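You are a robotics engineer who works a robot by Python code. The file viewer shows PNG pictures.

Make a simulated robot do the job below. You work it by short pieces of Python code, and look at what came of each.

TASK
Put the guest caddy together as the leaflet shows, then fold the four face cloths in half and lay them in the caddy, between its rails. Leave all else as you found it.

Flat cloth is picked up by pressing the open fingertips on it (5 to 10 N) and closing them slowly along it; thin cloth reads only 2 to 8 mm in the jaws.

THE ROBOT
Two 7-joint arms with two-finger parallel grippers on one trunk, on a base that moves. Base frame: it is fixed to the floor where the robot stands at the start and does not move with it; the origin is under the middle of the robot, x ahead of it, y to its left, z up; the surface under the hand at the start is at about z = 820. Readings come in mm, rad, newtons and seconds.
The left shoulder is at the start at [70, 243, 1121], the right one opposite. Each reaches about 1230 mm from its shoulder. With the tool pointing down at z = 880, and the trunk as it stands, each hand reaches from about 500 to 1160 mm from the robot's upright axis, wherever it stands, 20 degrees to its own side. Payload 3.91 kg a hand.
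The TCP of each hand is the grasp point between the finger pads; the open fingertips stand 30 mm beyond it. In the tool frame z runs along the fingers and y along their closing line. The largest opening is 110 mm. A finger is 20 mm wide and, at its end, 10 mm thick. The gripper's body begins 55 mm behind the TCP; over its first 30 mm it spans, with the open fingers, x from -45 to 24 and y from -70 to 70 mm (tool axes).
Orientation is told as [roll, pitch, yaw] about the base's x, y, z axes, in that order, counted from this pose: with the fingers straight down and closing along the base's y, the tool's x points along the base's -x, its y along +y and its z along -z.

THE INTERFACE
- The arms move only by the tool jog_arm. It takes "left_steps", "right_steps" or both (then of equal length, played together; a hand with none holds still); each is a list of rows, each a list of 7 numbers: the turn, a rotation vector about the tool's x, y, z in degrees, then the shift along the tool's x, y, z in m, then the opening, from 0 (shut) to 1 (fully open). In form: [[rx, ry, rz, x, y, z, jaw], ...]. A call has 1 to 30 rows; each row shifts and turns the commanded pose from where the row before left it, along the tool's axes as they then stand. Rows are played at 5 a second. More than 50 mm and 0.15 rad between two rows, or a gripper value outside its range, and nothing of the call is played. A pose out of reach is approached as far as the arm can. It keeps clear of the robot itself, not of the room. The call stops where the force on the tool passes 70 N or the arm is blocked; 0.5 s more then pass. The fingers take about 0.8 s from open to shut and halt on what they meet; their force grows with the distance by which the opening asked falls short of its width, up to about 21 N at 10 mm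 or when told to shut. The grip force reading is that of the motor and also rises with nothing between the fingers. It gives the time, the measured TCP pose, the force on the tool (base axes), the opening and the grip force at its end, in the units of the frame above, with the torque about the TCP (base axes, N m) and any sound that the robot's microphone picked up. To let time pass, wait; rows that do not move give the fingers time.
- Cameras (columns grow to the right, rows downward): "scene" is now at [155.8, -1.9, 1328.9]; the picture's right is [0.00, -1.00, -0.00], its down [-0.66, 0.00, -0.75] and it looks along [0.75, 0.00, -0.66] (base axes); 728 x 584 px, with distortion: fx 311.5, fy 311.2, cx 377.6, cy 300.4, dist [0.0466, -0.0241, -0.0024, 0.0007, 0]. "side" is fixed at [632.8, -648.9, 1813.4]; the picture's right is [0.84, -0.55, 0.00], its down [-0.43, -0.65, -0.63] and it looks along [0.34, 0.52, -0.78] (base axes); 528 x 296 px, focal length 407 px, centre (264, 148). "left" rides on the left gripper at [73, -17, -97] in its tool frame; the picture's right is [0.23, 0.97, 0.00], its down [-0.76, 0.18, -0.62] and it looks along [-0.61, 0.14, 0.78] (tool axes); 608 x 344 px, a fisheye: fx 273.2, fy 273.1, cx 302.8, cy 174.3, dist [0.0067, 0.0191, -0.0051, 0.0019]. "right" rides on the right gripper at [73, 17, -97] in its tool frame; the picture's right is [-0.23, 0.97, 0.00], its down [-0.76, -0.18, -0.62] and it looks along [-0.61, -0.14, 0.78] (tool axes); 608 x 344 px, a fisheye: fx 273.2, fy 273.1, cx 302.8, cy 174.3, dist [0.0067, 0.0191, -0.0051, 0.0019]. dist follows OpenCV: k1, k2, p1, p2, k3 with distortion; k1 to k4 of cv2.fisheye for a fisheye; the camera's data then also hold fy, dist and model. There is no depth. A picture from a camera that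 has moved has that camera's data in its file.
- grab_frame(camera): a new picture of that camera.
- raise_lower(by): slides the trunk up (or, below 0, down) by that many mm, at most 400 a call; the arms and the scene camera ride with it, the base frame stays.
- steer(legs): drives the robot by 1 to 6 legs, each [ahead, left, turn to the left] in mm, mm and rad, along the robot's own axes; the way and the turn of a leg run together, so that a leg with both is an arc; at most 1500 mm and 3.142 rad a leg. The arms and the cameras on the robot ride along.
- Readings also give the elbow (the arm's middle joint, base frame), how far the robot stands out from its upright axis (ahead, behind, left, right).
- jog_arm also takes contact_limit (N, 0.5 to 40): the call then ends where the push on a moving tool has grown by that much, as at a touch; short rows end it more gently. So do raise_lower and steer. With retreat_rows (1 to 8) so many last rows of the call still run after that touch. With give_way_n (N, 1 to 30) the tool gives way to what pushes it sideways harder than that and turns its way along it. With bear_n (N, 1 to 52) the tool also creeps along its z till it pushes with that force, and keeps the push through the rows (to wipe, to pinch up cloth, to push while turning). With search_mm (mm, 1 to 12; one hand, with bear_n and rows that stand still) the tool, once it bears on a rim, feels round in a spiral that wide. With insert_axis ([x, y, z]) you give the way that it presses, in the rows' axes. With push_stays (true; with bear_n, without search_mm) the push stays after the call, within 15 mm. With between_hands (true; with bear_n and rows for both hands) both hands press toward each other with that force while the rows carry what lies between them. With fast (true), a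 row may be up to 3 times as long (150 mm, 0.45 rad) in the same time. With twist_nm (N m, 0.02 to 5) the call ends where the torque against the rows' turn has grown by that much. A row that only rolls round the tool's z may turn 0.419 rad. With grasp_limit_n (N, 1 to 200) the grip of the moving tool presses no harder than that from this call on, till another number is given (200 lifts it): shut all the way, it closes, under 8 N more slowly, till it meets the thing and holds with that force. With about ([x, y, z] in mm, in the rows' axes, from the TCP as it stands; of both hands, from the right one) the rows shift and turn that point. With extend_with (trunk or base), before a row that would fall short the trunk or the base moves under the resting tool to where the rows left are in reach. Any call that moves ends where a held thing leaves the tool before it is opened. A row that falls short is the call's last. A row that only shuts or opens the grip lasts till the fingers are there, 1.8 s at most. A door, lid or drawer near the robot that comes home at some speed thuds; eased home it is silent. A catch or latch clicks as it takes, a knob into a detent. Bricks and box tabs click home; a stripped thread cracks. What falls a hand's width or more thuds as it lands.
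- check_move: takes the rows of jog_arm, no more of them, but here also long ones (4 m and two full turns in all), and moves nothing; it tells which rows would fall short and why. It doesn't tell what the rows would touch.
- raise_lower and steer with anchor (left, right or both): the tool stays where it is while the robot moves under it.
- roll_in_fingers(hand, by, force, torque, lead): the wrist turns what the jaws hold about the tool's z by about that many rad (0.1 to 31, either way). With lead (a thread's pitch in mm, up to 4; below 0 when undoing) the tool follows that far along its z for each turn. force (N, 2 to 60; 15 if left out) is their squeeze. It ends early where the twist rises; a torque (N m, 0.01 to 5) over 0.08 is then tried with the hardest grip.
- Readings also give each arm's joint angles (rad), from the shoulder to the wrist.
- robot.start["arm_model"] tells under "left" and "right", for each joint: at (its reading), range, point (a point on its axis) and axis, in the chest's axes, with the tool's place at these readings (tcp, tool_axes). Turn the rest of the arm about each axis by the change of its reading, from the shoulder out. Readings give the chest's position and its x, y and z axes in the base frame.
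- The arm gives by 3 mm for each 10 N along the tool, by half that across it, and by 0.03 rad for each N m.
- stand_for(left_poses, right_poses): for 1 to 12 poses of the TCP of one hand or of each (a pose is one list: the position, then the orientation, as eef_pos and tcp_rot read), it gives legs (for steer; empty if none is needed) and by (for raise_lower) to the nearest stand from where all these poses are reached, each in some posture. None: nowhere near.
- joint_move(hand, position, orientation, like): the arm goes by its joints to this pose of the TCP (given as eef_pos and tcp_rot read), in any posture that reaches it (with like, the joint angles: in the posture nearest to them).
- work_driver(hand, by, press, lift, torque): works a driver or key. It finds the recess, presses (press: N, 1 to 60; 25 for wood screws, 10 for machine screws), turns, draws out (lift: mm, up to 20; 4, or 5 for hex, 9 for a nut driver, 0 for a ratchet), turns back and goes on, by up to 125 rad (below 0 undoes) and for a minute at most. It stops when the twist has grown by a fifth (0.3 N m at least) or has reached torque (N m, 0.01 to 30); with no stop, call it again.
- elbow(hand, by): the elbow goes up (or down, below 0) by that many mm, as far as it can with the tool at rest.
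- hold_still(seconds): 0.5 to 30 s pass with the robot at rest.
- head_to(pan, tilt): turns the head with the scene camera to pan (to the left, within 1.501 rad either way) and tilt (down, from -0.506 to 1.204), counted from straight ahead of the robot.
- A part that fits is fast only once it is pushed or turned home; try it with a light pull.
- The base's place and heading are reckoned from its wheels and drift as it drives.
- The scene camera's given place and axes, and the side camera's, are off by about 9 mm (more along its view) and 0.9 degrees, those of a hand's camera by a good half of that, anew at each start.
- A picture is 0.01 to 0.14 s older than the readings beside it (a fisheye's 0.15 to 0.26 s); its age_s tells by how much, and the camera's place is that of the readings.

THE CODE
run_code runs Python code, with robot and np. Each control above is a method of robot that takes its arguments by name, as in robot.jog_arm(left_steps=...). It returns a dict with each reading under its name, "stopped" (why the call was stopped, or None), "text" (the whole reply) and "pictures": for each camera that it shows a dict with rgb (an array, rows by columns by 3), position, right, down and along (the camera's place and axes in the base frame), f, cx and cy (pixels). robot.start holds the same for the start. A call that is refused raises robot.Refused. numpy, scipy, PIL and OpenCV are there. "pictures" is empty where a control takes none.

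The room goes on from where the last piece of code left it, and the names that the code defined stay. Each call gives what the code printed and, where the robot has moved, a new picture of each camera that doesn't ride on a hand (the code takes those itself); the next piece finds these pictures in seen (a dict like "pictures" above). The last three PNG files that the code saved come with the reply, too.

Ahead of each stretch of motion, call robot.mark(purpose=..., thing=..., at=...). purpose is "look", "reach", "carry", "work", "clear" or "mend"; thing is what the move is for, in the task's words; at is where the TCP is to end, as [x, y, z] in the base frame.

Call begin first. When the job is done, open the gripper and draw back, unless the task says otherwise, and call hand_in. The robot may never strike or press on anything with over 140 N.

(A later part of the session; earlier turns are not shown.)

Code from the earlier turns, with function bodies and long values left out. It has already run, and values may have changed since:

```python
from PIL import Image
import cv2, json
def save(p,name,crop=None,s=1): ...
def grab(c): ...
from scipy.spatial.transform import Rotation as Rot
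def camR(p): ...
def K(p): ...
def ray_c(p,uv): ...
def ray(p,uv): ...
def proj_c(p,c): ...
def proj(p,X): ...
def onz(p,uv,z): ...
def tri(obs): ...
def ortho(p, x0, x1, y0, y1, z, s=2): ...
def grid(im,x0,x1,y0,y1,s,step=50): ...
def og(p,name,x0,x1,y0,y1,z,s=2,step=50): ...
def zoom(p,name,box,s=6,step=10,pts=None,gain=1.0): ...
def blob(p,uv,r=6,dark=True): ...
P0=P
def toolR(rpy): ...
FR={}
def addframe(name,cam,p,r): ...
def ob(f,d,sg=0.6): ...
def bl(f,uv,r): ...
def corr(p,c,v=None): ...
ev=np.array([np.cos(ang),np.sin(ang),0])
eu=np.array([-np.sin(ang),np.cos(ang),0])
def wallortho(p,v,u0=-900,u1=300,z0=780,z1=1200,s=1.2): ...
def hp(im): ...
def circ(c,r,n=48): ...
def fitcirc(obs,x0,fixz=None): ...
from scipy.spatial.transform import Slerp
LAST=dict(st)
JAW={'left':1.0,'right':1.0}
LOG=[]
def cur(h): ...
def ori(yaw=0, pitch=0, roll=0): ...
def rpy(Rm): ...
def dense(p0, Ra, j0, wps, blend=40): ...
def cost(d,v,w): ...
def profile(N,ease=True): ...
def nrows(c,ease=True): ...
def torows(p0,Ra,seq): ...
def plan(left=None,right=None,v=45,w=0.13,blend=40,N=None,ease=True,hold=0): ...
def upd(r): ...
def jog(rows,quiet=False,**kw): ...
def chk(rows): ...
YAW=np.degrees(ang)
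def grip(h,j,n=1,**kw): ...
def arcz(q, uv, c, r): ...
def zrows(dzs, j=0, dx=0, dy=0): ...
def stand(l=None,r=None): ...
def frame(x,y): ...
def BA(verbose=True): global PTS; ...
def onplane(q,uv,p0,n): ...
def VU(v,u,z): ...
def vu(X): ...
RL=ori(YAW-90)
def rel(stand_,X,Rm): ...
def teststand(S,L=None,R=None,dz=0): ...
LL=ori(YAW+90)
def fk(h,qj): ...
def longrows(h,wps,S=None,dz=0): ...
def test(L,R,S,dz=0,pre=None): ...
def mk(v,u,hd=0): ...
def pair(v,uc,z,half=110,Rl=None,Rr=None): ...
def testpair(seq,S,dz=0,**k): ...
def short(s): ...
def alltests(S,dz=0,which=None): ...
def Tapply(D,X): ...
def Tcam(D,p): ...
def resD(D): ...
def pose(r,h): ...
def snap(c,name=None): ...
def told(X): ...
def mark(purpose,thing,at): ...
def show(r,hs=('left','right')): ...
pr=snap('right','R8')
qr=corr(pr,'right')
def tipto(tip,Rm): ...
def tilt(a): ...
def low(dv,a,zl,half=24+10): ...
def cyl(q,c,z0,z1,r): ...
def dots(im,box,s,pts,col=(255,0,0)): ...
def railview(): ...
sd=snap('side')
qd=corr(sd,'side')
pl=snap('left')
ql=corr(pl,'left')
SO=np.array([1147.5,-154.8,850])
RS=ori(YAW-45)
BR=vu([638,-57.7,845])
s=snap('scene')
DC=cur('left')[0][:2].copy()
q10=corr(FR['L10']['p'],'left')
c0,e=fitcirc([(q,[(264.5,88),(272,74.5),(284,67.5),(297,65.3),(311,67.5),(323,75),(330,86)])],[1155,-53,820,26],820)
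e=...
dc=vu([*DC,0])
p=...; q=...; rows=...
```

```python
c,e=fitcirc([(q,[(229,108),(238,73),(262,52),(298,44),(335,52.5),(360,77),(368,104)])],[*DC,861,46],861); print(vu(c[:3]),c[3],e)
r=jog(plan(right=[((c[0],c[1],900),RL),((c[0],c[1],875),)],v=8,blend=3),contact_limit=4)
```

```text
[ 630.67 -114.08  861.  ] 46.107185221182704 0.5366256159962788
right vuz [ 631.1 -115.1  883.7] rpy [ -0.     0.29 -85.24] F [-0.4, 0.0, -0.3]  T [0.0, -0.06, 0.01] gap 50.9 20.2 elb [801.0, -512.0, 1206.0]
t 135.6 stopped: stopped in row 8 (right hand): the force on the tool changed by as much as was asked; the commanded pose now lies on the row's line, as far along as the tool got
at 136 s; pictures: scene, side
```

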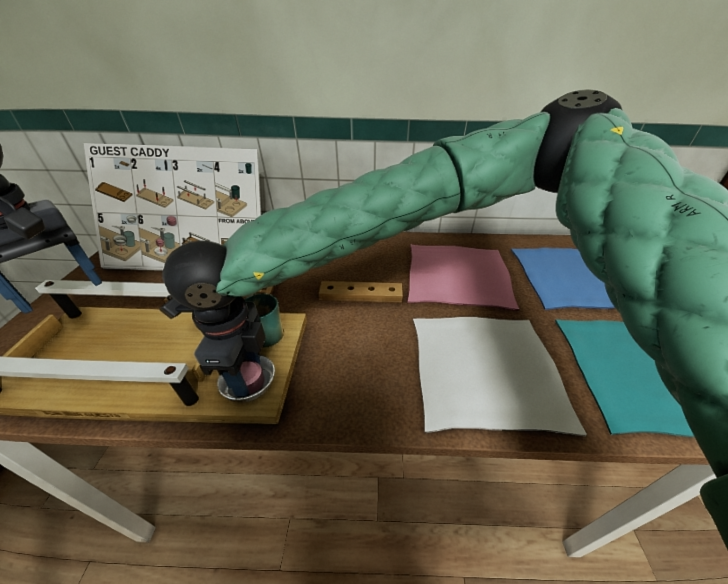

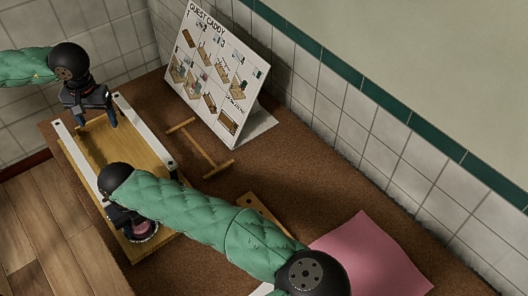

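```python
def orthoVU(p,v0,v1,u0,u1,z,s=2):
    vs=np.arange(v1,v0,-1/s); us=np.arange(u1,u0,-1/s)
    V,U=np.meshgrid(vs,us,indexing='ij')
    W=V.ravel()[:,None]*ev+U.ravel()[:,None]*eu+[0,0,z]
    uv=proj(p,W).astype(np.float32)
    return cv2.remap(p['rgb'],uv[:,0].reshape(V.shape),uv[:,1].reshape(V.shape),cv2.INTER_CUBIC)
def ovu(p,name,v0,v1,u0,u1,z,s=2,step=50):
    im=grid(orthoVU(p,v0,v1,u0,u1,z,s),v0,v1,u0,u1,s,step)
    if name: Image.fromarray(im).save(name)
    return im
q4=corr(FR['S4']['p'],'scene'); ovu(q4,'a.png',520,1180,-1040,-380,823.5,2)
q0=corr(P0['right'],'right'); ovu(q0,'b.png',520,900,-1040,-380,823.5,2)
# edge profile of the white cloth's near edge in the sharp hand picture
im=orthoVU(q0,545,590,-690,-405,823.5,4).astype(float)[:,:,2]
prof=[545+ (im.shape[0]-np.clip((im[:,c]-70)/(235-70),0,1).sum())/4 for c in range(im.shape[1])]
import matplotlib; matplotlib.use('Agg'); import matplotlib.pyplot as plt
plt.figure(figsize=(14,4)); plt.plot(-405-np.arange(len(prof))/4,prof); plt.ylim(552,578); plt.grid(); plt.savefig('c.png')
```

```text
Traceback (most recent call last):
  File "code70", line 17, in <module>
    import matplotlib; matplotlib.use('Agg'); import matplotlib.pyplot as plt
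    ^^^^^^^^^^^^^^^^^
ModuleNotFoundError: No module named 'matplotlib'
at 136 s; pictures: a.png, b.png
```

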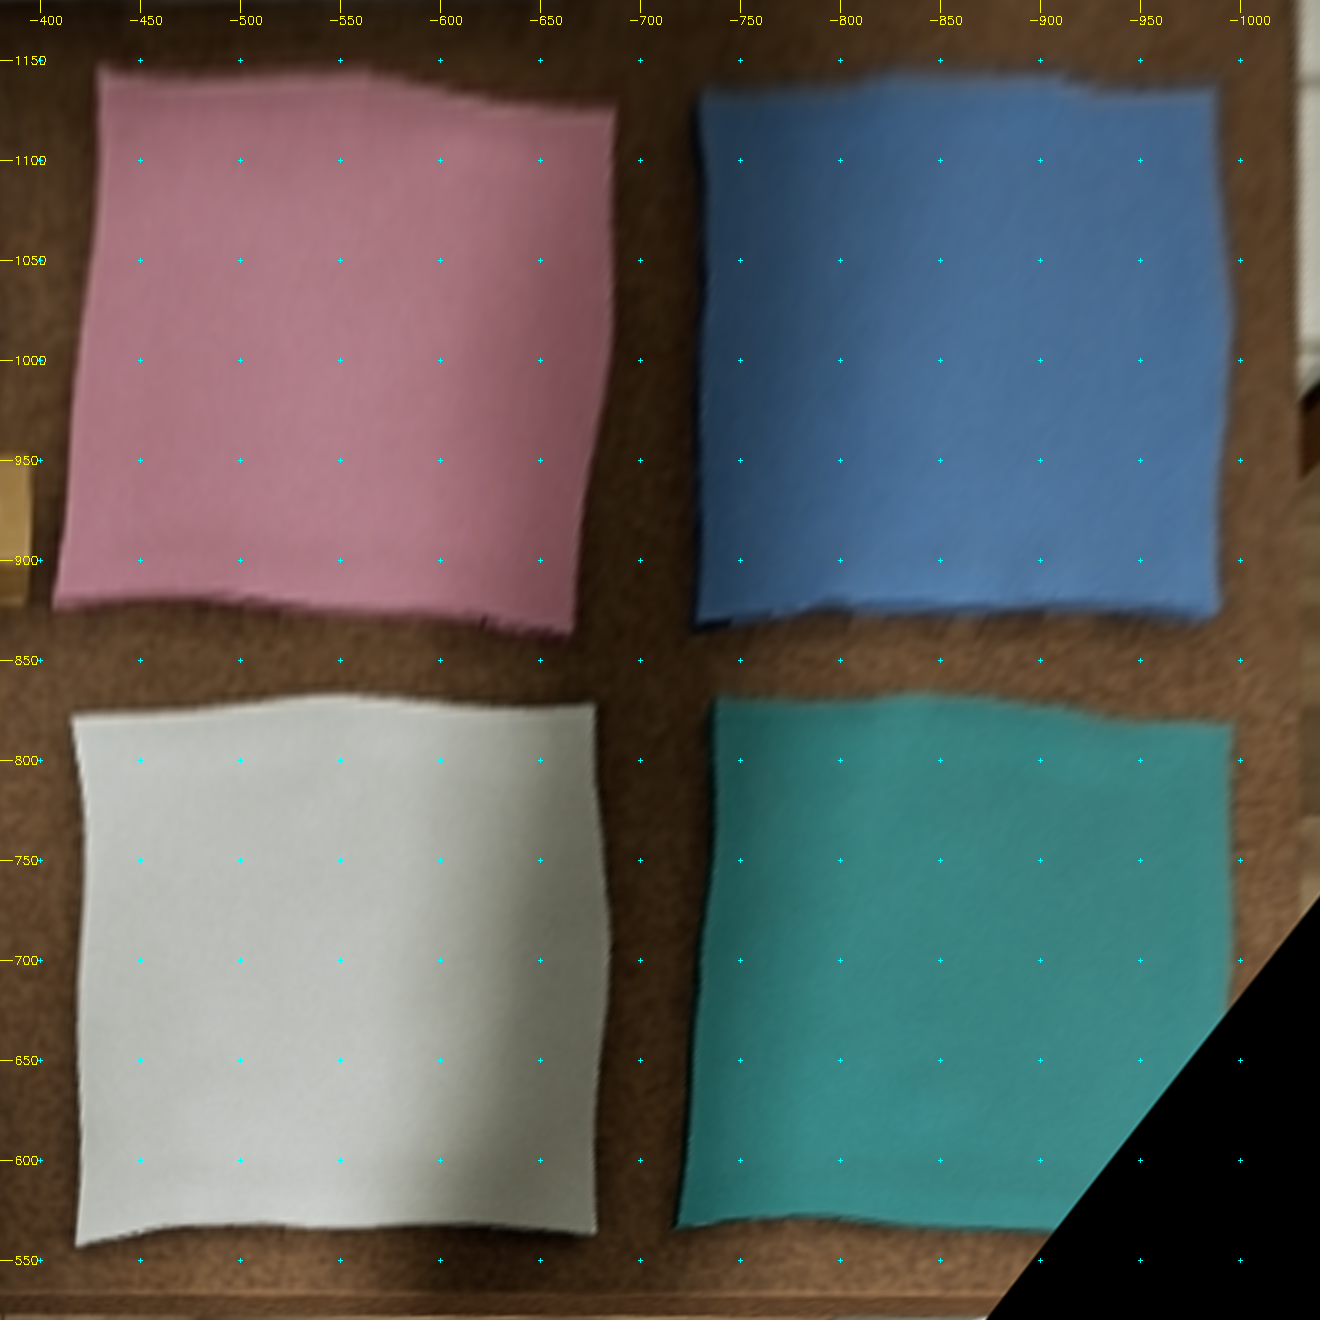

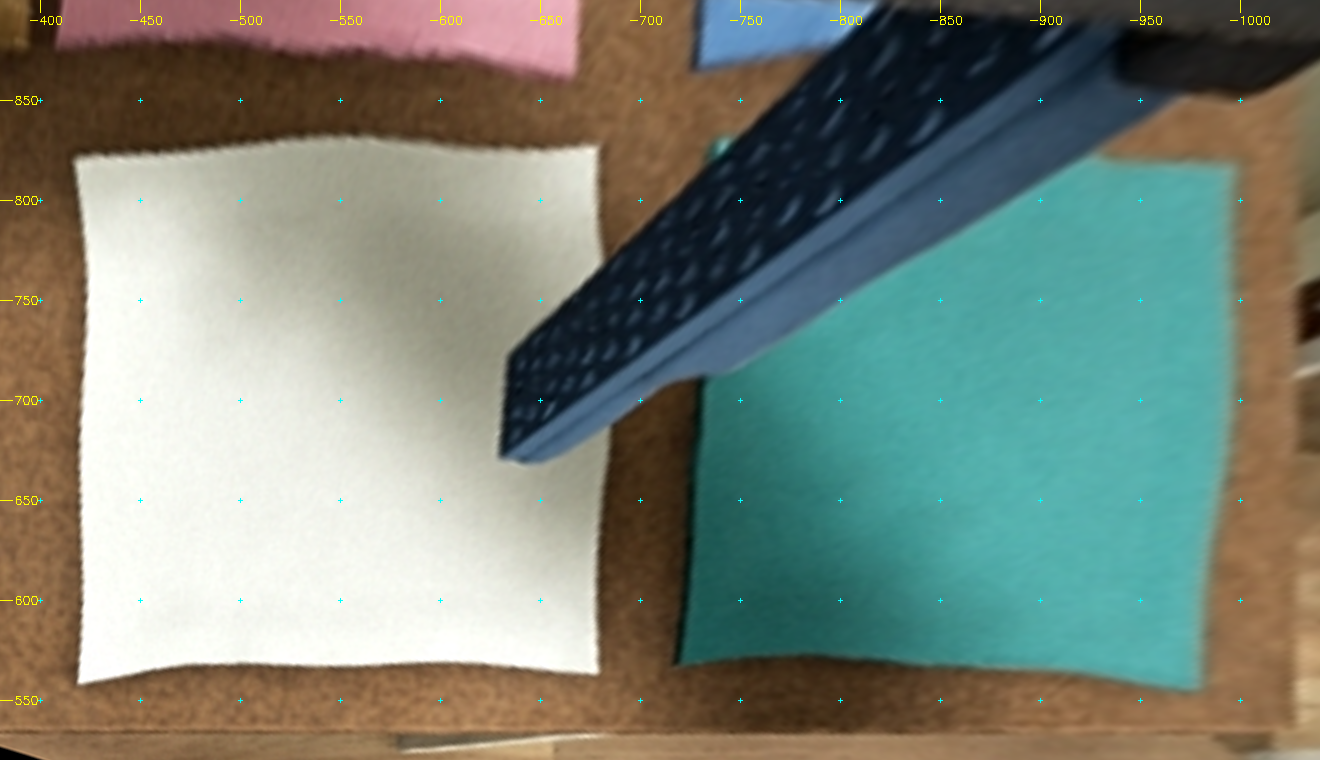

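```python
F=FR['S6']; qs=corr(F['p'],'scene'); t0,R0_=F['pose']['right']
box=(325,130,405,215); im=zoom(F['p'],None,box,10,gain=1.8)
pts=[t0+R0_@[x,17,z] for x in(60,80,100,120) for z in(-80,-100,-120,-140)]
Image.fromarray(dots(im,box,10,proj(qs,pts))).save('a.png')
prof=np.array(prof); d=np.convolve(prof,np.ones(24)/24,'same'); print(np.round(np.diff(d[60:1090:20])/5,3))
```

```text
[-2.91  0.16  0.22  0.21  0.2   0.23  0.23  0.14  0.14  0.15  0.12 -0.   -0.05  0.04  0.03  0.09 -0.04 -0.05 -0.05 -0.04 -0.03 -0.06 -0.05 -0.02 -0.    0.05
 -0.01  0.01  0.04  0.04  0.06  0.04  0.03  0.03 -0.03 -0.01 -0.04 -0.06 -0.04 -0.07 -0.17 -0.09 -0.05 -0.04 -0.11 -0.06 -0.13 -0.09  0.04 -0.01  0.09]
at 136 s; pictures: a.png
```

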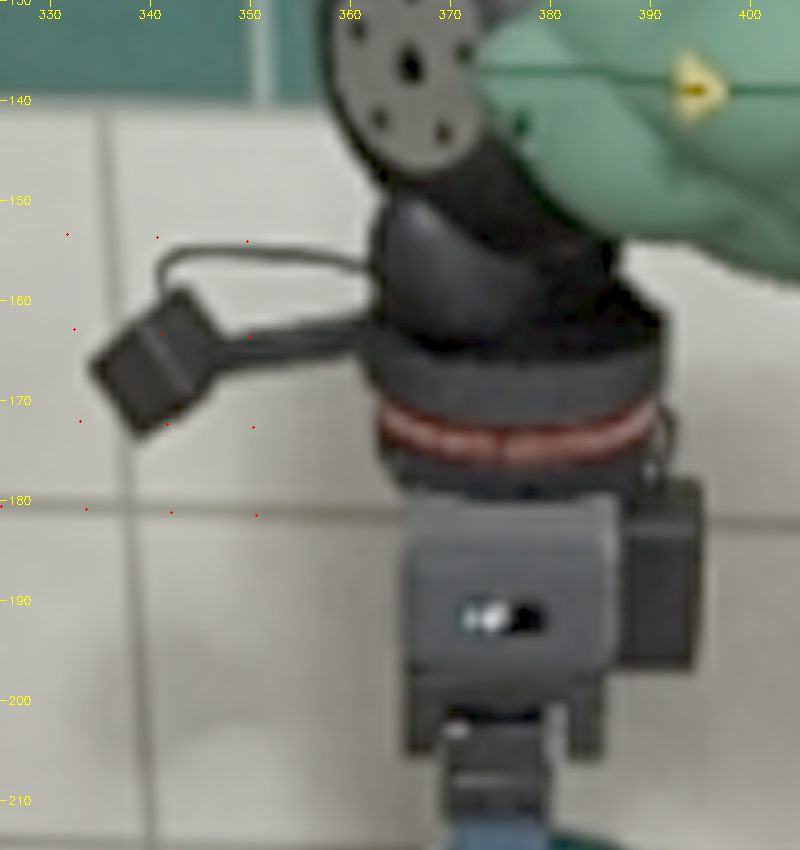

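```python
def plan2(L,R,v=45,w=0.13,blend=40,N=None,ease=True,hold=0):
    # both hands on one shared clock; L and R have the same number of waypoints
    H={}
    for h,wps in(('left',L),('right',R)):
        p0,Ra=cur(h); Ps=[p0];Rs=[Ra];Js=[JAW[h]]
        for x in wps:
            Ps.append(np.array(x[0],float)); Rs.append(x[1] if len(x)>1 and x[1] is not None else Rs[-1]); Js.append(x[2] if len(x)>2 and x[2] is not None else Js[-1])
        H[h]=(np.array(Ps),Slerp(np.arange(len(Ps)),Rot.from_matrix(Rs)),Js)
    n=len(L); Ls=np.maximum(np.max([np.linalg.norm(np.diff(H[h][0],axis=0),axis=1) for h in H],0),1e-6)
    bl_=blend if np.ndim(blend) else [blend]*n
    b=[0]+[min(bl_[i-1],Ls[i-1]*(0.5 if i>1 else 0.9),Ls[i]*(0.5 if i<n-1 else 0.9)) for i in range(1,n)]+[0]
    I=np.eye(n+1); Wt=[]
    for i in range(n):
        a0=b[i]/Ls[i];a1=1-b[i+1]/Ls[i]
        for t in np.linspace(a0,a1,60): Wt.append((1-t)*I[i]+t*I[i+1])
        if i<n-1 and b[i+1]>0:
            a2=b[i+1]/Ls[i+1]; A_=(1-a1)*I[i]+a1*I[i+1]; C_=(1-a2)*I[i+1]+a2*I[i+2]
            for t in np.linspace(0,1,40)[1:-1]: Wt.append((1-t)**2*A_+2*t*(1-t)*I[i+1]+t*t*C_)
    Wt=np.array(Wt); ss=np.clip(Wt@np.arange(n+1),0,n)
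    dc=np.max([np.diff(cost((Wt@H[h][0],H[h][1](ss),None),v,w)) for h in H],0); C=np.r_[0,np.cumsum(dc)]
    N=max(nrows(C[-1],ease),N or 1); s=np.interp(profile(N,ease)*C[-1],C,np.arange(len(C))); s[-1]=len(C)-1
    Wn=np.array([[np.interp(x,np.arange(len(C)),Wt[:,k]) for k in range(n+1)] for x in s]); out={}
    for h in H:
        seq=[(wn@H[h][0],H[h][1](np.clip(wn@np.arange(n+1),0,n)).as_matrix(),wn@np.array(H[h][2])) for wn in Wn]
        out[h+'_steps']=torows(*cur(h),seq+[seq[-1]]*hold)
    return out
t,_=cur('right'); a=vu(t); tl=vu(cur('left')[0])
mark('clear','soap',VU(a[0],a[1],1000))
r=grip('right',0.52,quiet=True)
JO=0.42
WL=(693,-440); WR=(696.5,-663)
mark('reach','white face cloth',VU(*WR,853))
rows=plan2([(VU(tl[0],tl[1],1020),ori(YAW+70)),(VU(690,-250,1005),LL,JO),(VU(*WL,905),)],
           [(VU(a[0],a[1],1000),RL),(VU(690,-520,1000),RL,JO),(VU(*WR,905),)],blend=[30,70]); chk(rows)
r=jog(rows)
def views(nm='',sc=(380,230,728,460)):
    global pl,pr,s,sd,ql,qr,qs,qd
    pl=snap('left'); pr=snap('right'); s=snap('scene'); sd=snap('side')
    ql,qr,qs,qd=corr(pl,'left'),corr(pr,'right'),corr(s,'scene'),corr(sd,'side')
    Image.fromarray(np.vstack([zoom(pl,None,(0,0,608,270),2,step=40),zoom(pr,None,(0,0,608,270),2,step=40)])).save('a.png')
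    zoom(s,'b.png',sc,1400/(sc[2]-sc[0]) if (sc[2]-sc[0])>(sc[3]-sc[1])*1.3 else 1000/(sc[3]-sc[1]),step=20,gain=1.2)
views(sc=(150,200,728,460))
```

```text
19 rows: every row is in reach
left vuz [ 693.  -439.5  903.9] rpy [-0.11 -0.11 95.01] F [0.2, -0.4, 0.3]  T [0.06, 0.02, 0.0] gap 46.2 0.0 elb [722.0, 132.0, 1106.0]
right vuz [ 698.8 -663.   904. ] rpy [ -0.11  -0.11 -84.61] F [-0.4, -0.2, 0.0]  T [0.03, -0.06, 0.01] gap 51.4 9.3 elb [527.0, -1040.0, 1149.0]
t 141.2 stopped: None {'heard': 'thud'}
at 141 s; pictures: scene, side, a.png, b.png
```

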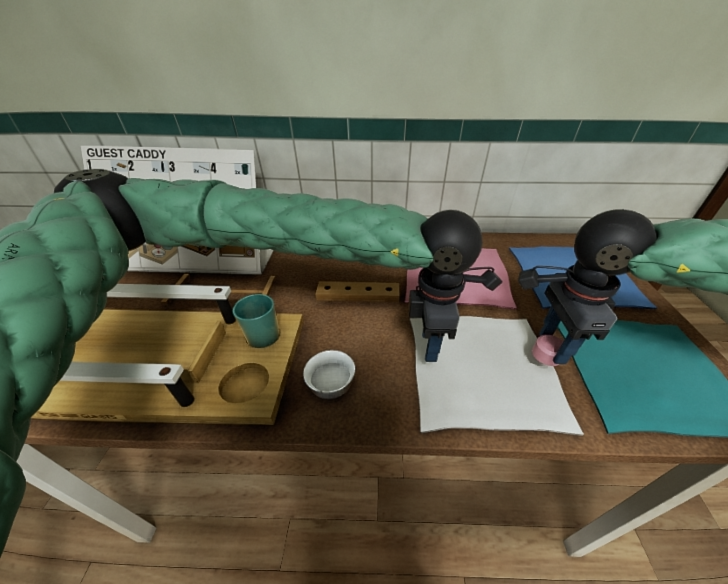

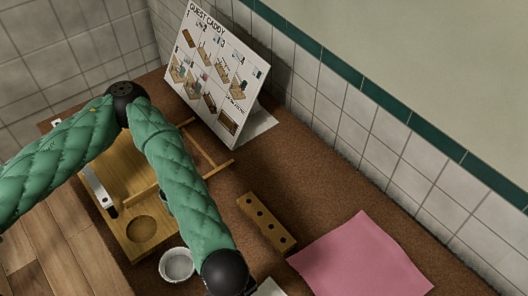

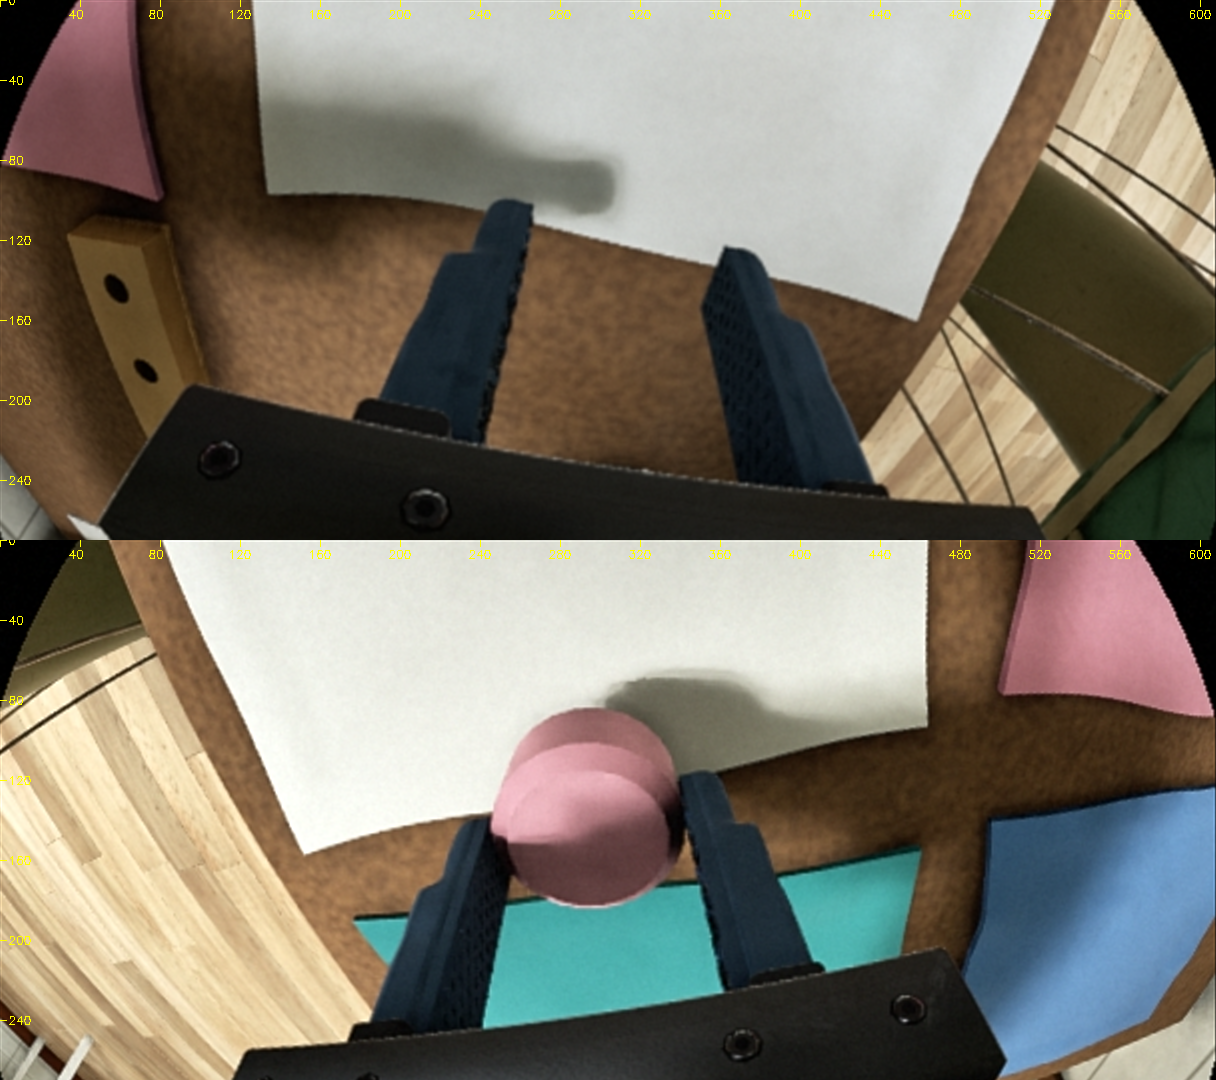

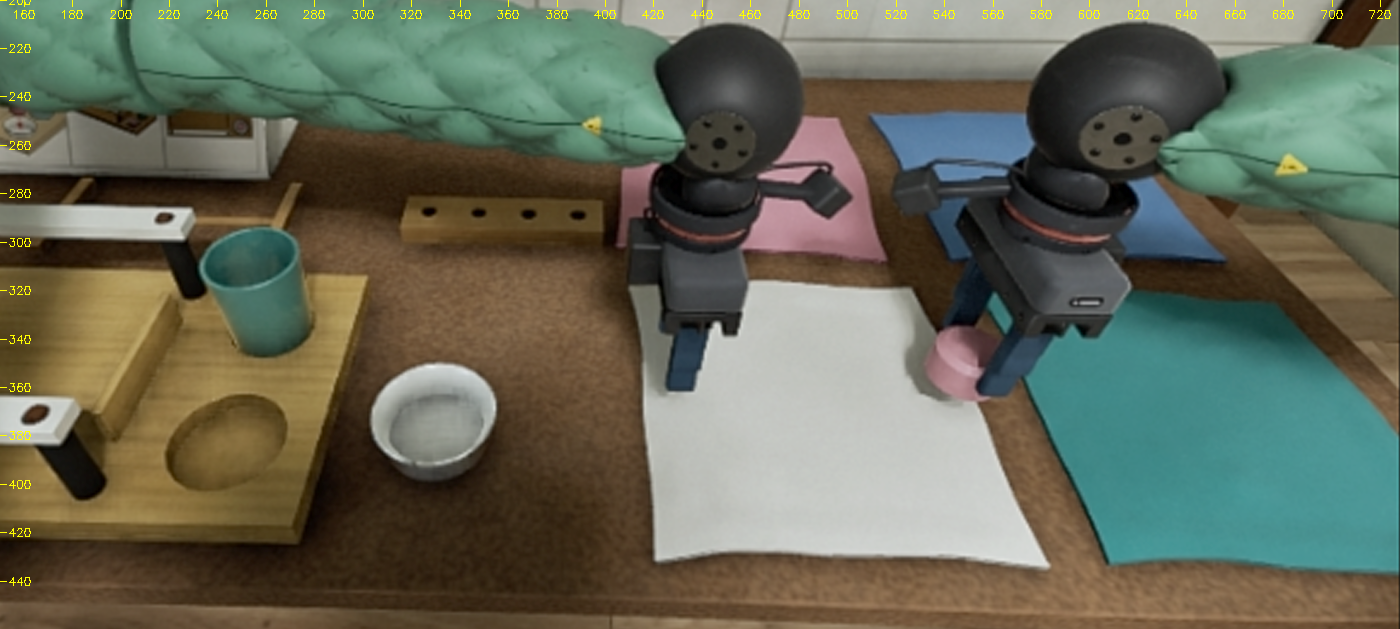

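```python
for l in LOG[-3:]: print(l['t'],l['right_finger_gap'],l['right_gripper_force'],l['right_contact_force'],l['right_eef_pos'],l.get('heard'))
print([x for x in LOG[-1]['text'].split('\n') if 'heard' in x or 'thud' in x])
q11=corr(FR['L11']['p'],'left'); zr=891.6
for z in(863,865,867,869): 
    c,e=fitcirc([(q11,[(243.5,110),(378,110),(311,57.7),(308,170),(262,74),(360,75)])],[638,-57,z,35],z); print('floor h',z-(zr-31),vu(c[:3]),c[3].round(1))
rimS=[(303.7,374),(355.3,369),(333,350),(326,392.3),(312,357),(349,384)]
for z in(849,851,853):
    c,e=fitcirc([(qs,rimS),],[680,-220,z,46],z); print(vu(c[:3]),c[3],e)
zoom(s,'a.png',(200,290,380,430),8,gain=1.2); zoom(sd,'b.png',(110,200,220,296),10,gain=1.2)
```

```text
135.6 50.9 20.2 [-0.4, 0.0, -0.3] [633.6, -53.5, 883.7] None
136.3 54.6 0.0 [-0.1, -0.8, 1.9] [633.5, -52.7, 884.0] None
141.2 51.4 9.3 [-0.4, -0.2, 0.0] [751.1, -592.9, 904.0] thud
['heard: thud']
floor h 2.3999999999999773 [ 631.59 -112.71  863.  ] 36.6
floor h 4.399999999999977 [ 630.61 -112.99  865.  ] 36.1
floor h 6.399999999999977 [ 629.62 -113.27  867.  ] 35.5
floor h 8.399999999999977 [ 628.63 -113.55  869.  ] 35.0
[ 655.79 -260.47  849.  ] 46.38281473147444 0.7227574519880307
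[ 654.33 -260.85  851.  ] 46.18366162268179 0.7196541578415037
[ 652.86 -261.23  853.  ] 45.98450851404603 0.7165508643178669
at 141 s; pictures: a.png, b.png
```

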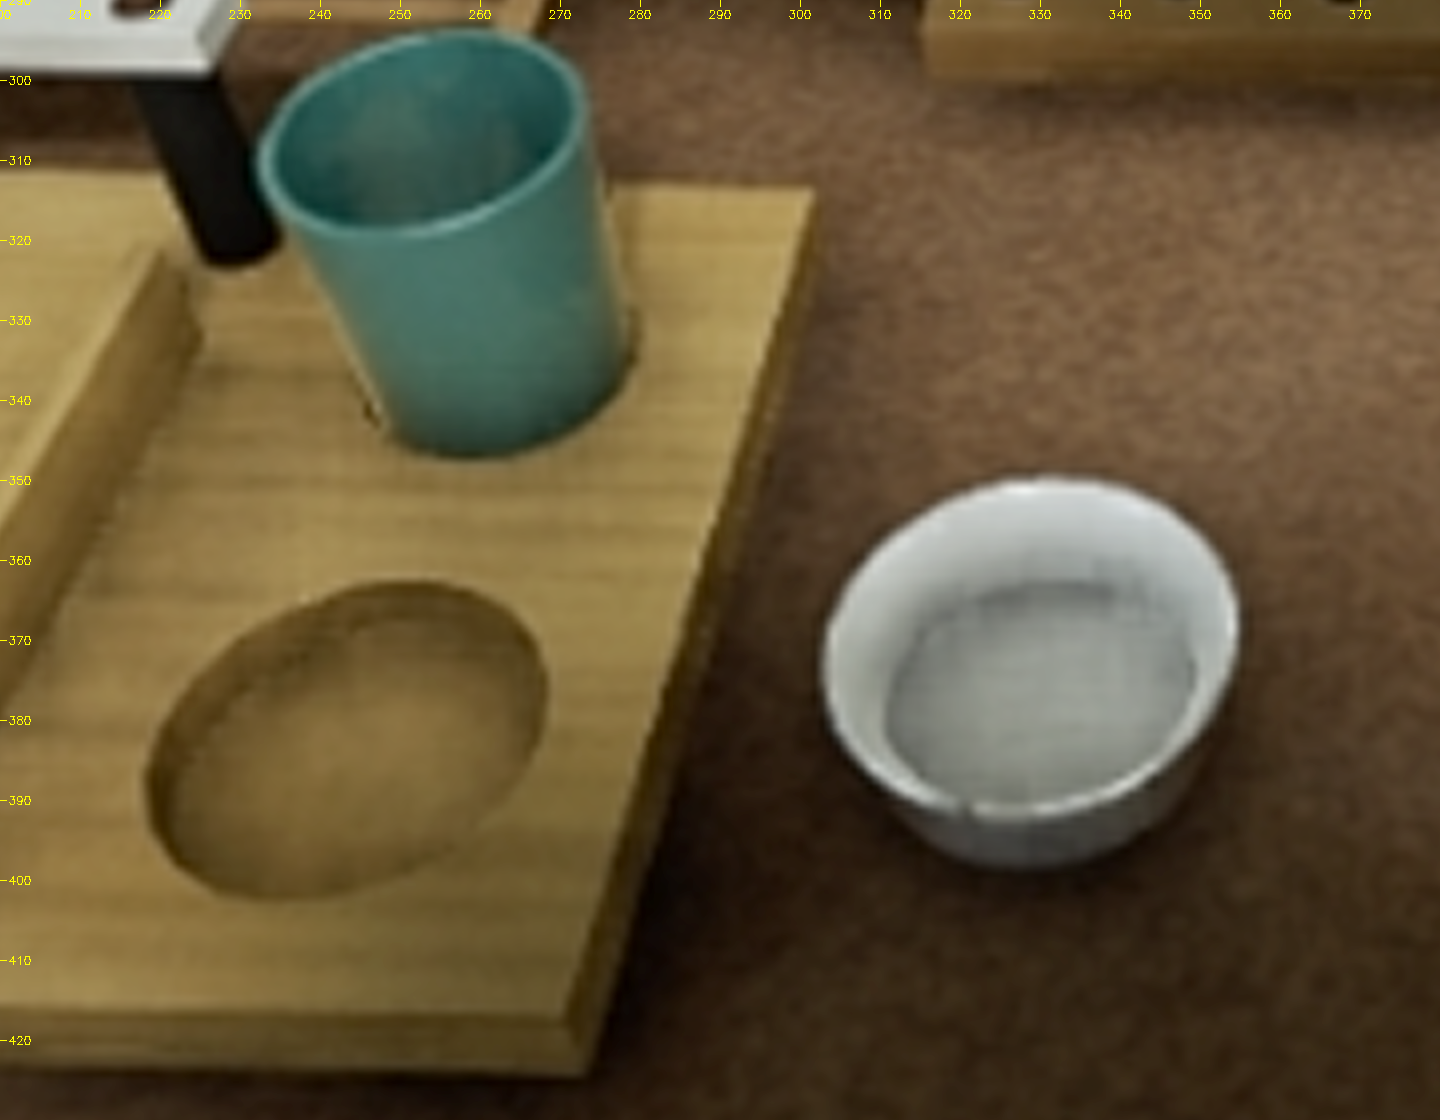

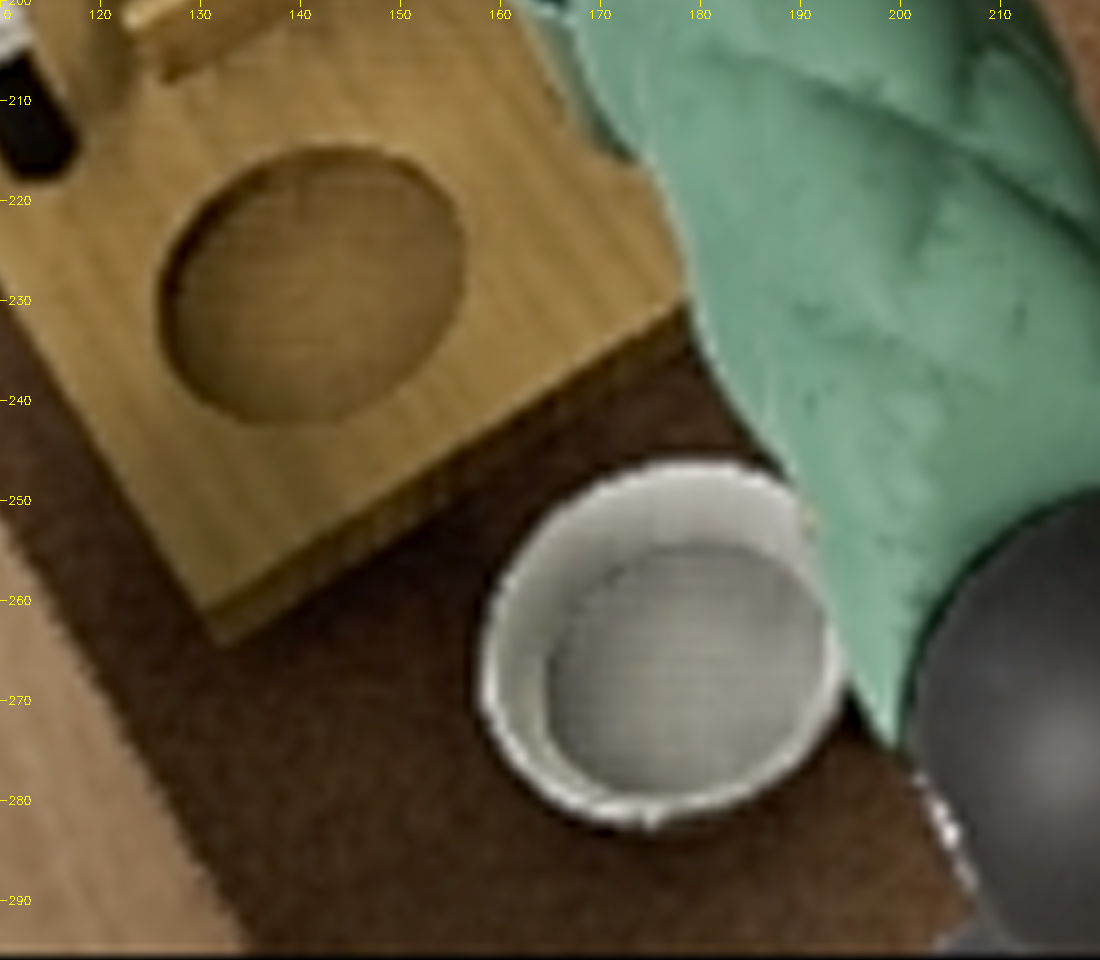

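```python
D2=(654.3,-260.9)
mark('mend','soap dish',VU(*D2,868))
rows=plan(left=[(VU(680,-380,950),ori(YAW+60),0.7),(VU(D2[0],D2[1]-5,950),ori(YAW),1.0),(VU(*D2,920),)],blend=[40,20])
rows['right_steps']=[[0,0,0,0,0,0,0.0]]*len(rows['left_steps']); chk(rows)
r=jog(rows)
p=snap('left','L12'); q=corr(p,'left'); zoom(p,'a.png',(170,0,460,220),5,gain=1.2,pts=proj(q,circ(VU(*D2,851),46.2,16)))
```

```text
15 rows: every row is in reach
left vuz [ 654.2 -261.   919.9] rpy [0.   0.17 5.17] F [0.0, -0.5, 0.1]  T [0.07, 0.01, 0.01] gap 108.5 0.0 elb [607.0, 302.0, 1104.0]
right vuz [ 697.9 -662.4  904.3] rpy [ -0.11   0.   -84.61] F [-0.5, 0.0, 0.0]  T [0.0, -0.06, 0.0] gap 51.0 20.6 elb [525.0, -1040.0, 1150.0]
t 145.3 stopped: None
at 145 s; pictures: scene, side, a.png
```

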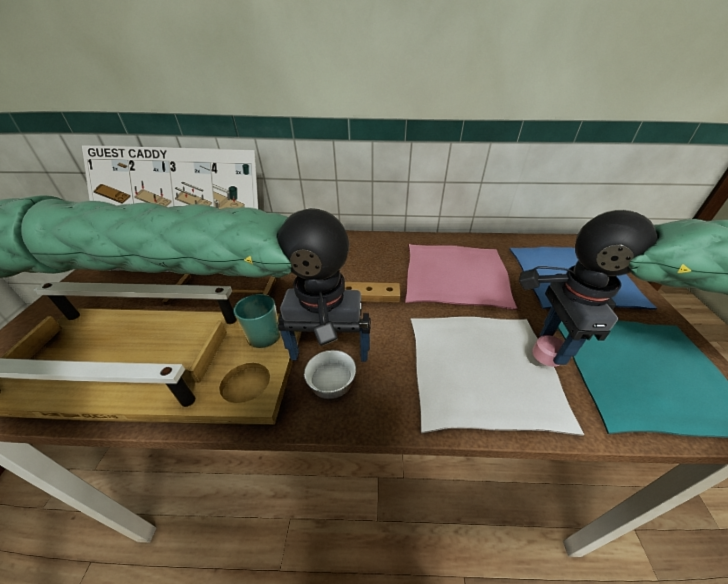

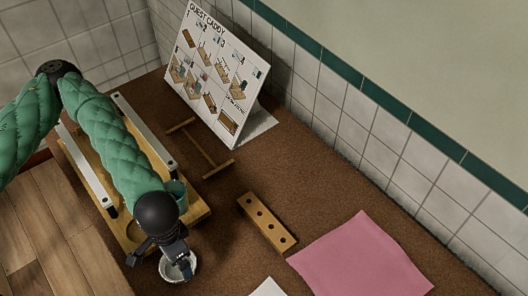

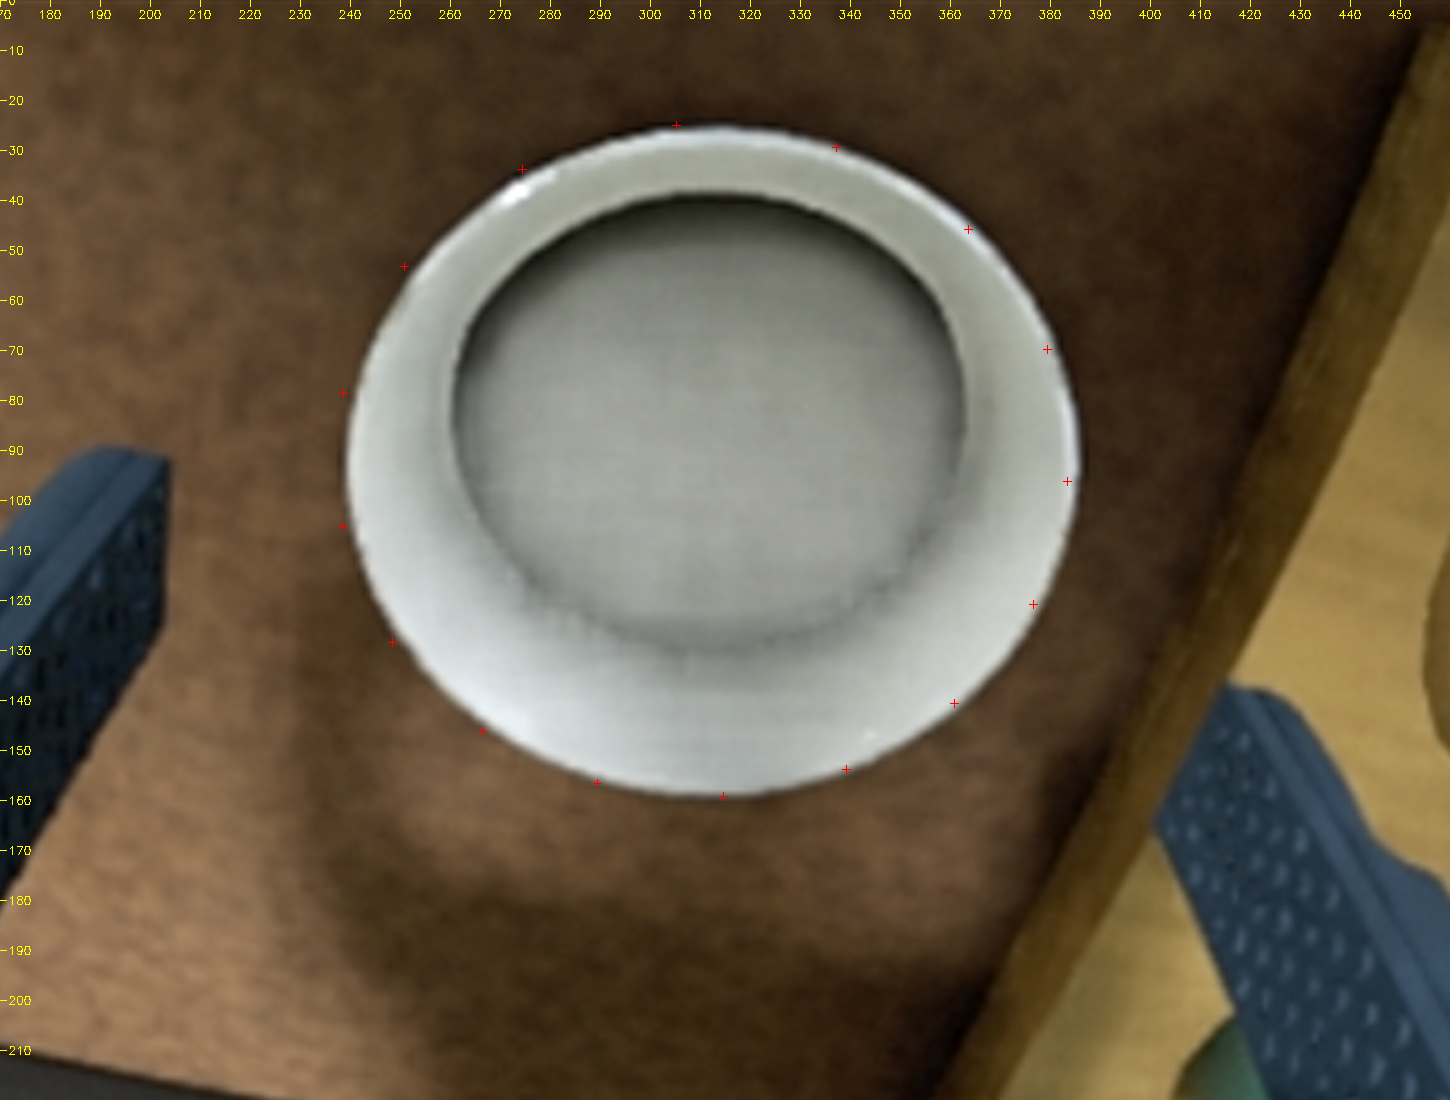

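```python
r=jog(plan(left=[(VU(654.4,-260.2,868.5),ori(YAW))],v=25),quiet=True)
r=jog({'left_steps':[[0,0,0,0,0,0,j] for j in(0.9,0.8,0.0)]})
gz=cur('left')[0][2]
if LAST['left_finger_gap']>80:
    mark('mend','soap dish',VU(629.8,-113,879))
    r=jog(plan(left=[(VU(654,-260,925),),(VU(629.8,-113,928),),(VU(629.8,-113,gz+38),)],blend=[25,12],v=35))
    p=snap('left'); q=corr(p,'left'); zoom(p,'a.png',(170,0,460,250),4.5,gain=1.2,pts=proj(q,circ(VU(*BR),41,16)))
```

```text
left vuz [ 654.3 -260.   868.9] rpy [-0.   -0.23  5.17] F [0.0, -0.5, 0.9] [0.0, -0.06, 0.8] T [-0.03, -0.04, 0.0] gap 90.7 20.5 elb [605.0, 302.0, 1079.0]
t 147.8 stopped: None 
left vuz [ 630.4 -112.4  906.2] rpy [ 0.11 -0.23  5.17] F [0.0, -0.4, -0.9]  T [0.06, -0.01, 0.0] gap 90.7 20.4 elb [443.0, 415.0, 1102.0]
t 150.3 stopped: None
at 150 s; pictures: scene, side, a.png
```

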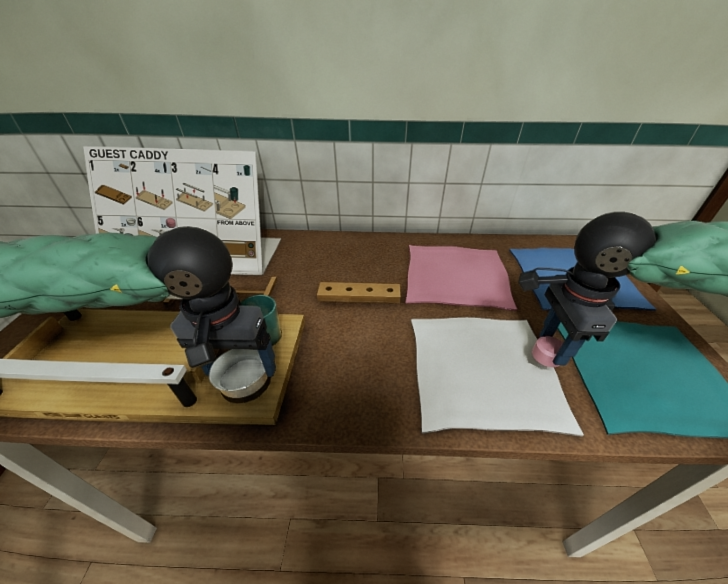

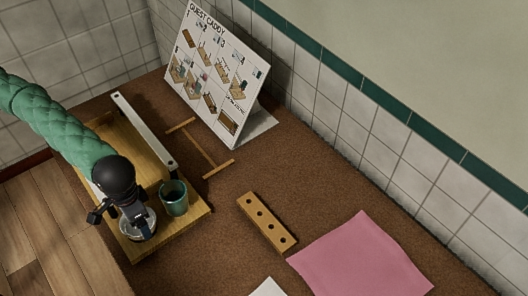

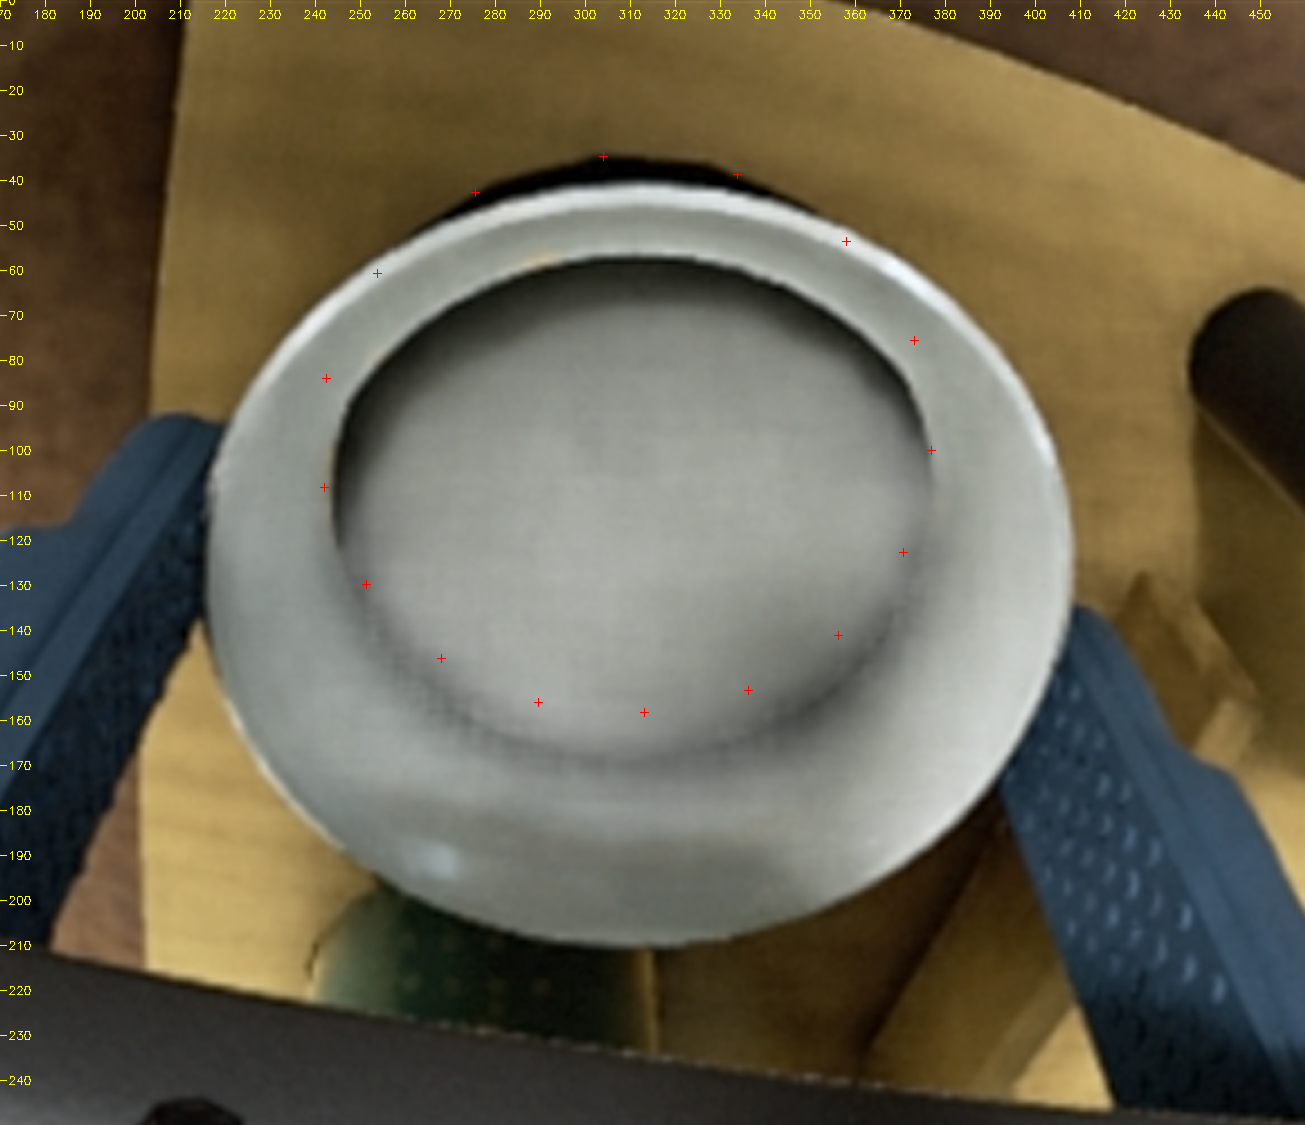

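```python
r=jog(plan(left=[(VU(630.8,-113.3,898),ori(YAW)),(VU(630.8,-113.3,874),)],v=8,blend=3),contact_limit=5)
if abs(cur('left')[0][2]-879)<2.5:
    mark('clear','soap dish',VU(680,150,1020))
    r=grip('left',0.93)
    mark('mend','soap',VU(630.7,-114,890))
    rows=plan2([(VU(630.8,-113.3,1010),ori(YAW)),(VU(680,150,1020),ori(YAW+50),0.6),(VU(680,160,1020),ori(YAW+55),0.6)],
               [(VU(670,-520,985),RL),(VU(630.7,-125,995),RL),(VU(630.7,-114,920),)],blend=[30,25]); chk(rows)
    r=jog(rows)
    p=snap('right','R14'); q=corr(p,'right'); zoom(p,'a.png',(190,20,420,240),5,gain=1.2,pts=proj(q,circ(VU(630.7,-114,861),46,16)))
```

```text
left vuz [ 630.9 -113.7  879.3] rpy [-0.4   0.29  4.89] F [-0.1, -0.5, -1.0]  T [0.06, -0.01, 0.0] gap 90.7 20.7 elb [443.0, 414.0, 1088.0]
t 152.4 stopped: stopped in row 6 (left hand): the force on the tool changed by as much as was asked; the commanded pose now lies on the row's line, as far along as the tool got 
left vuz [ 630.8 -114.1  879.3] rpy [-0.4   0.4   4.89] F [0.0, -0.3, 0.1] [-0.04, -0.4, -0.27] T [0.05, 0.0, 0.0] gap 102.7 0.0 elb [443.0, 414.0, 1088.0]
t 152.9 stopped: None 
16 rows: every row is in reach
left vuz [ 679.7  159.5 1020.9] rpy [-0.11 -0.29 60.01] F [-0.2, -0.4, 0.3]  T [0.06, -0.03, 0.01] gap 67.8 0.1 elb [221.0, 461.0, 1126.0]
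right vuz [ 631.4 -115.5  918.9] rpy [ -0.23   0.11 -85.12] F [-0.1, -0.1, 0.3]  T [0.02, -0.01, 0.01] gap 51.0 20.2 elb [800.0, -518.0, 1220.0]
t 157.3 stopped: None
at 157 s; pictures: scene, side, a.png
```

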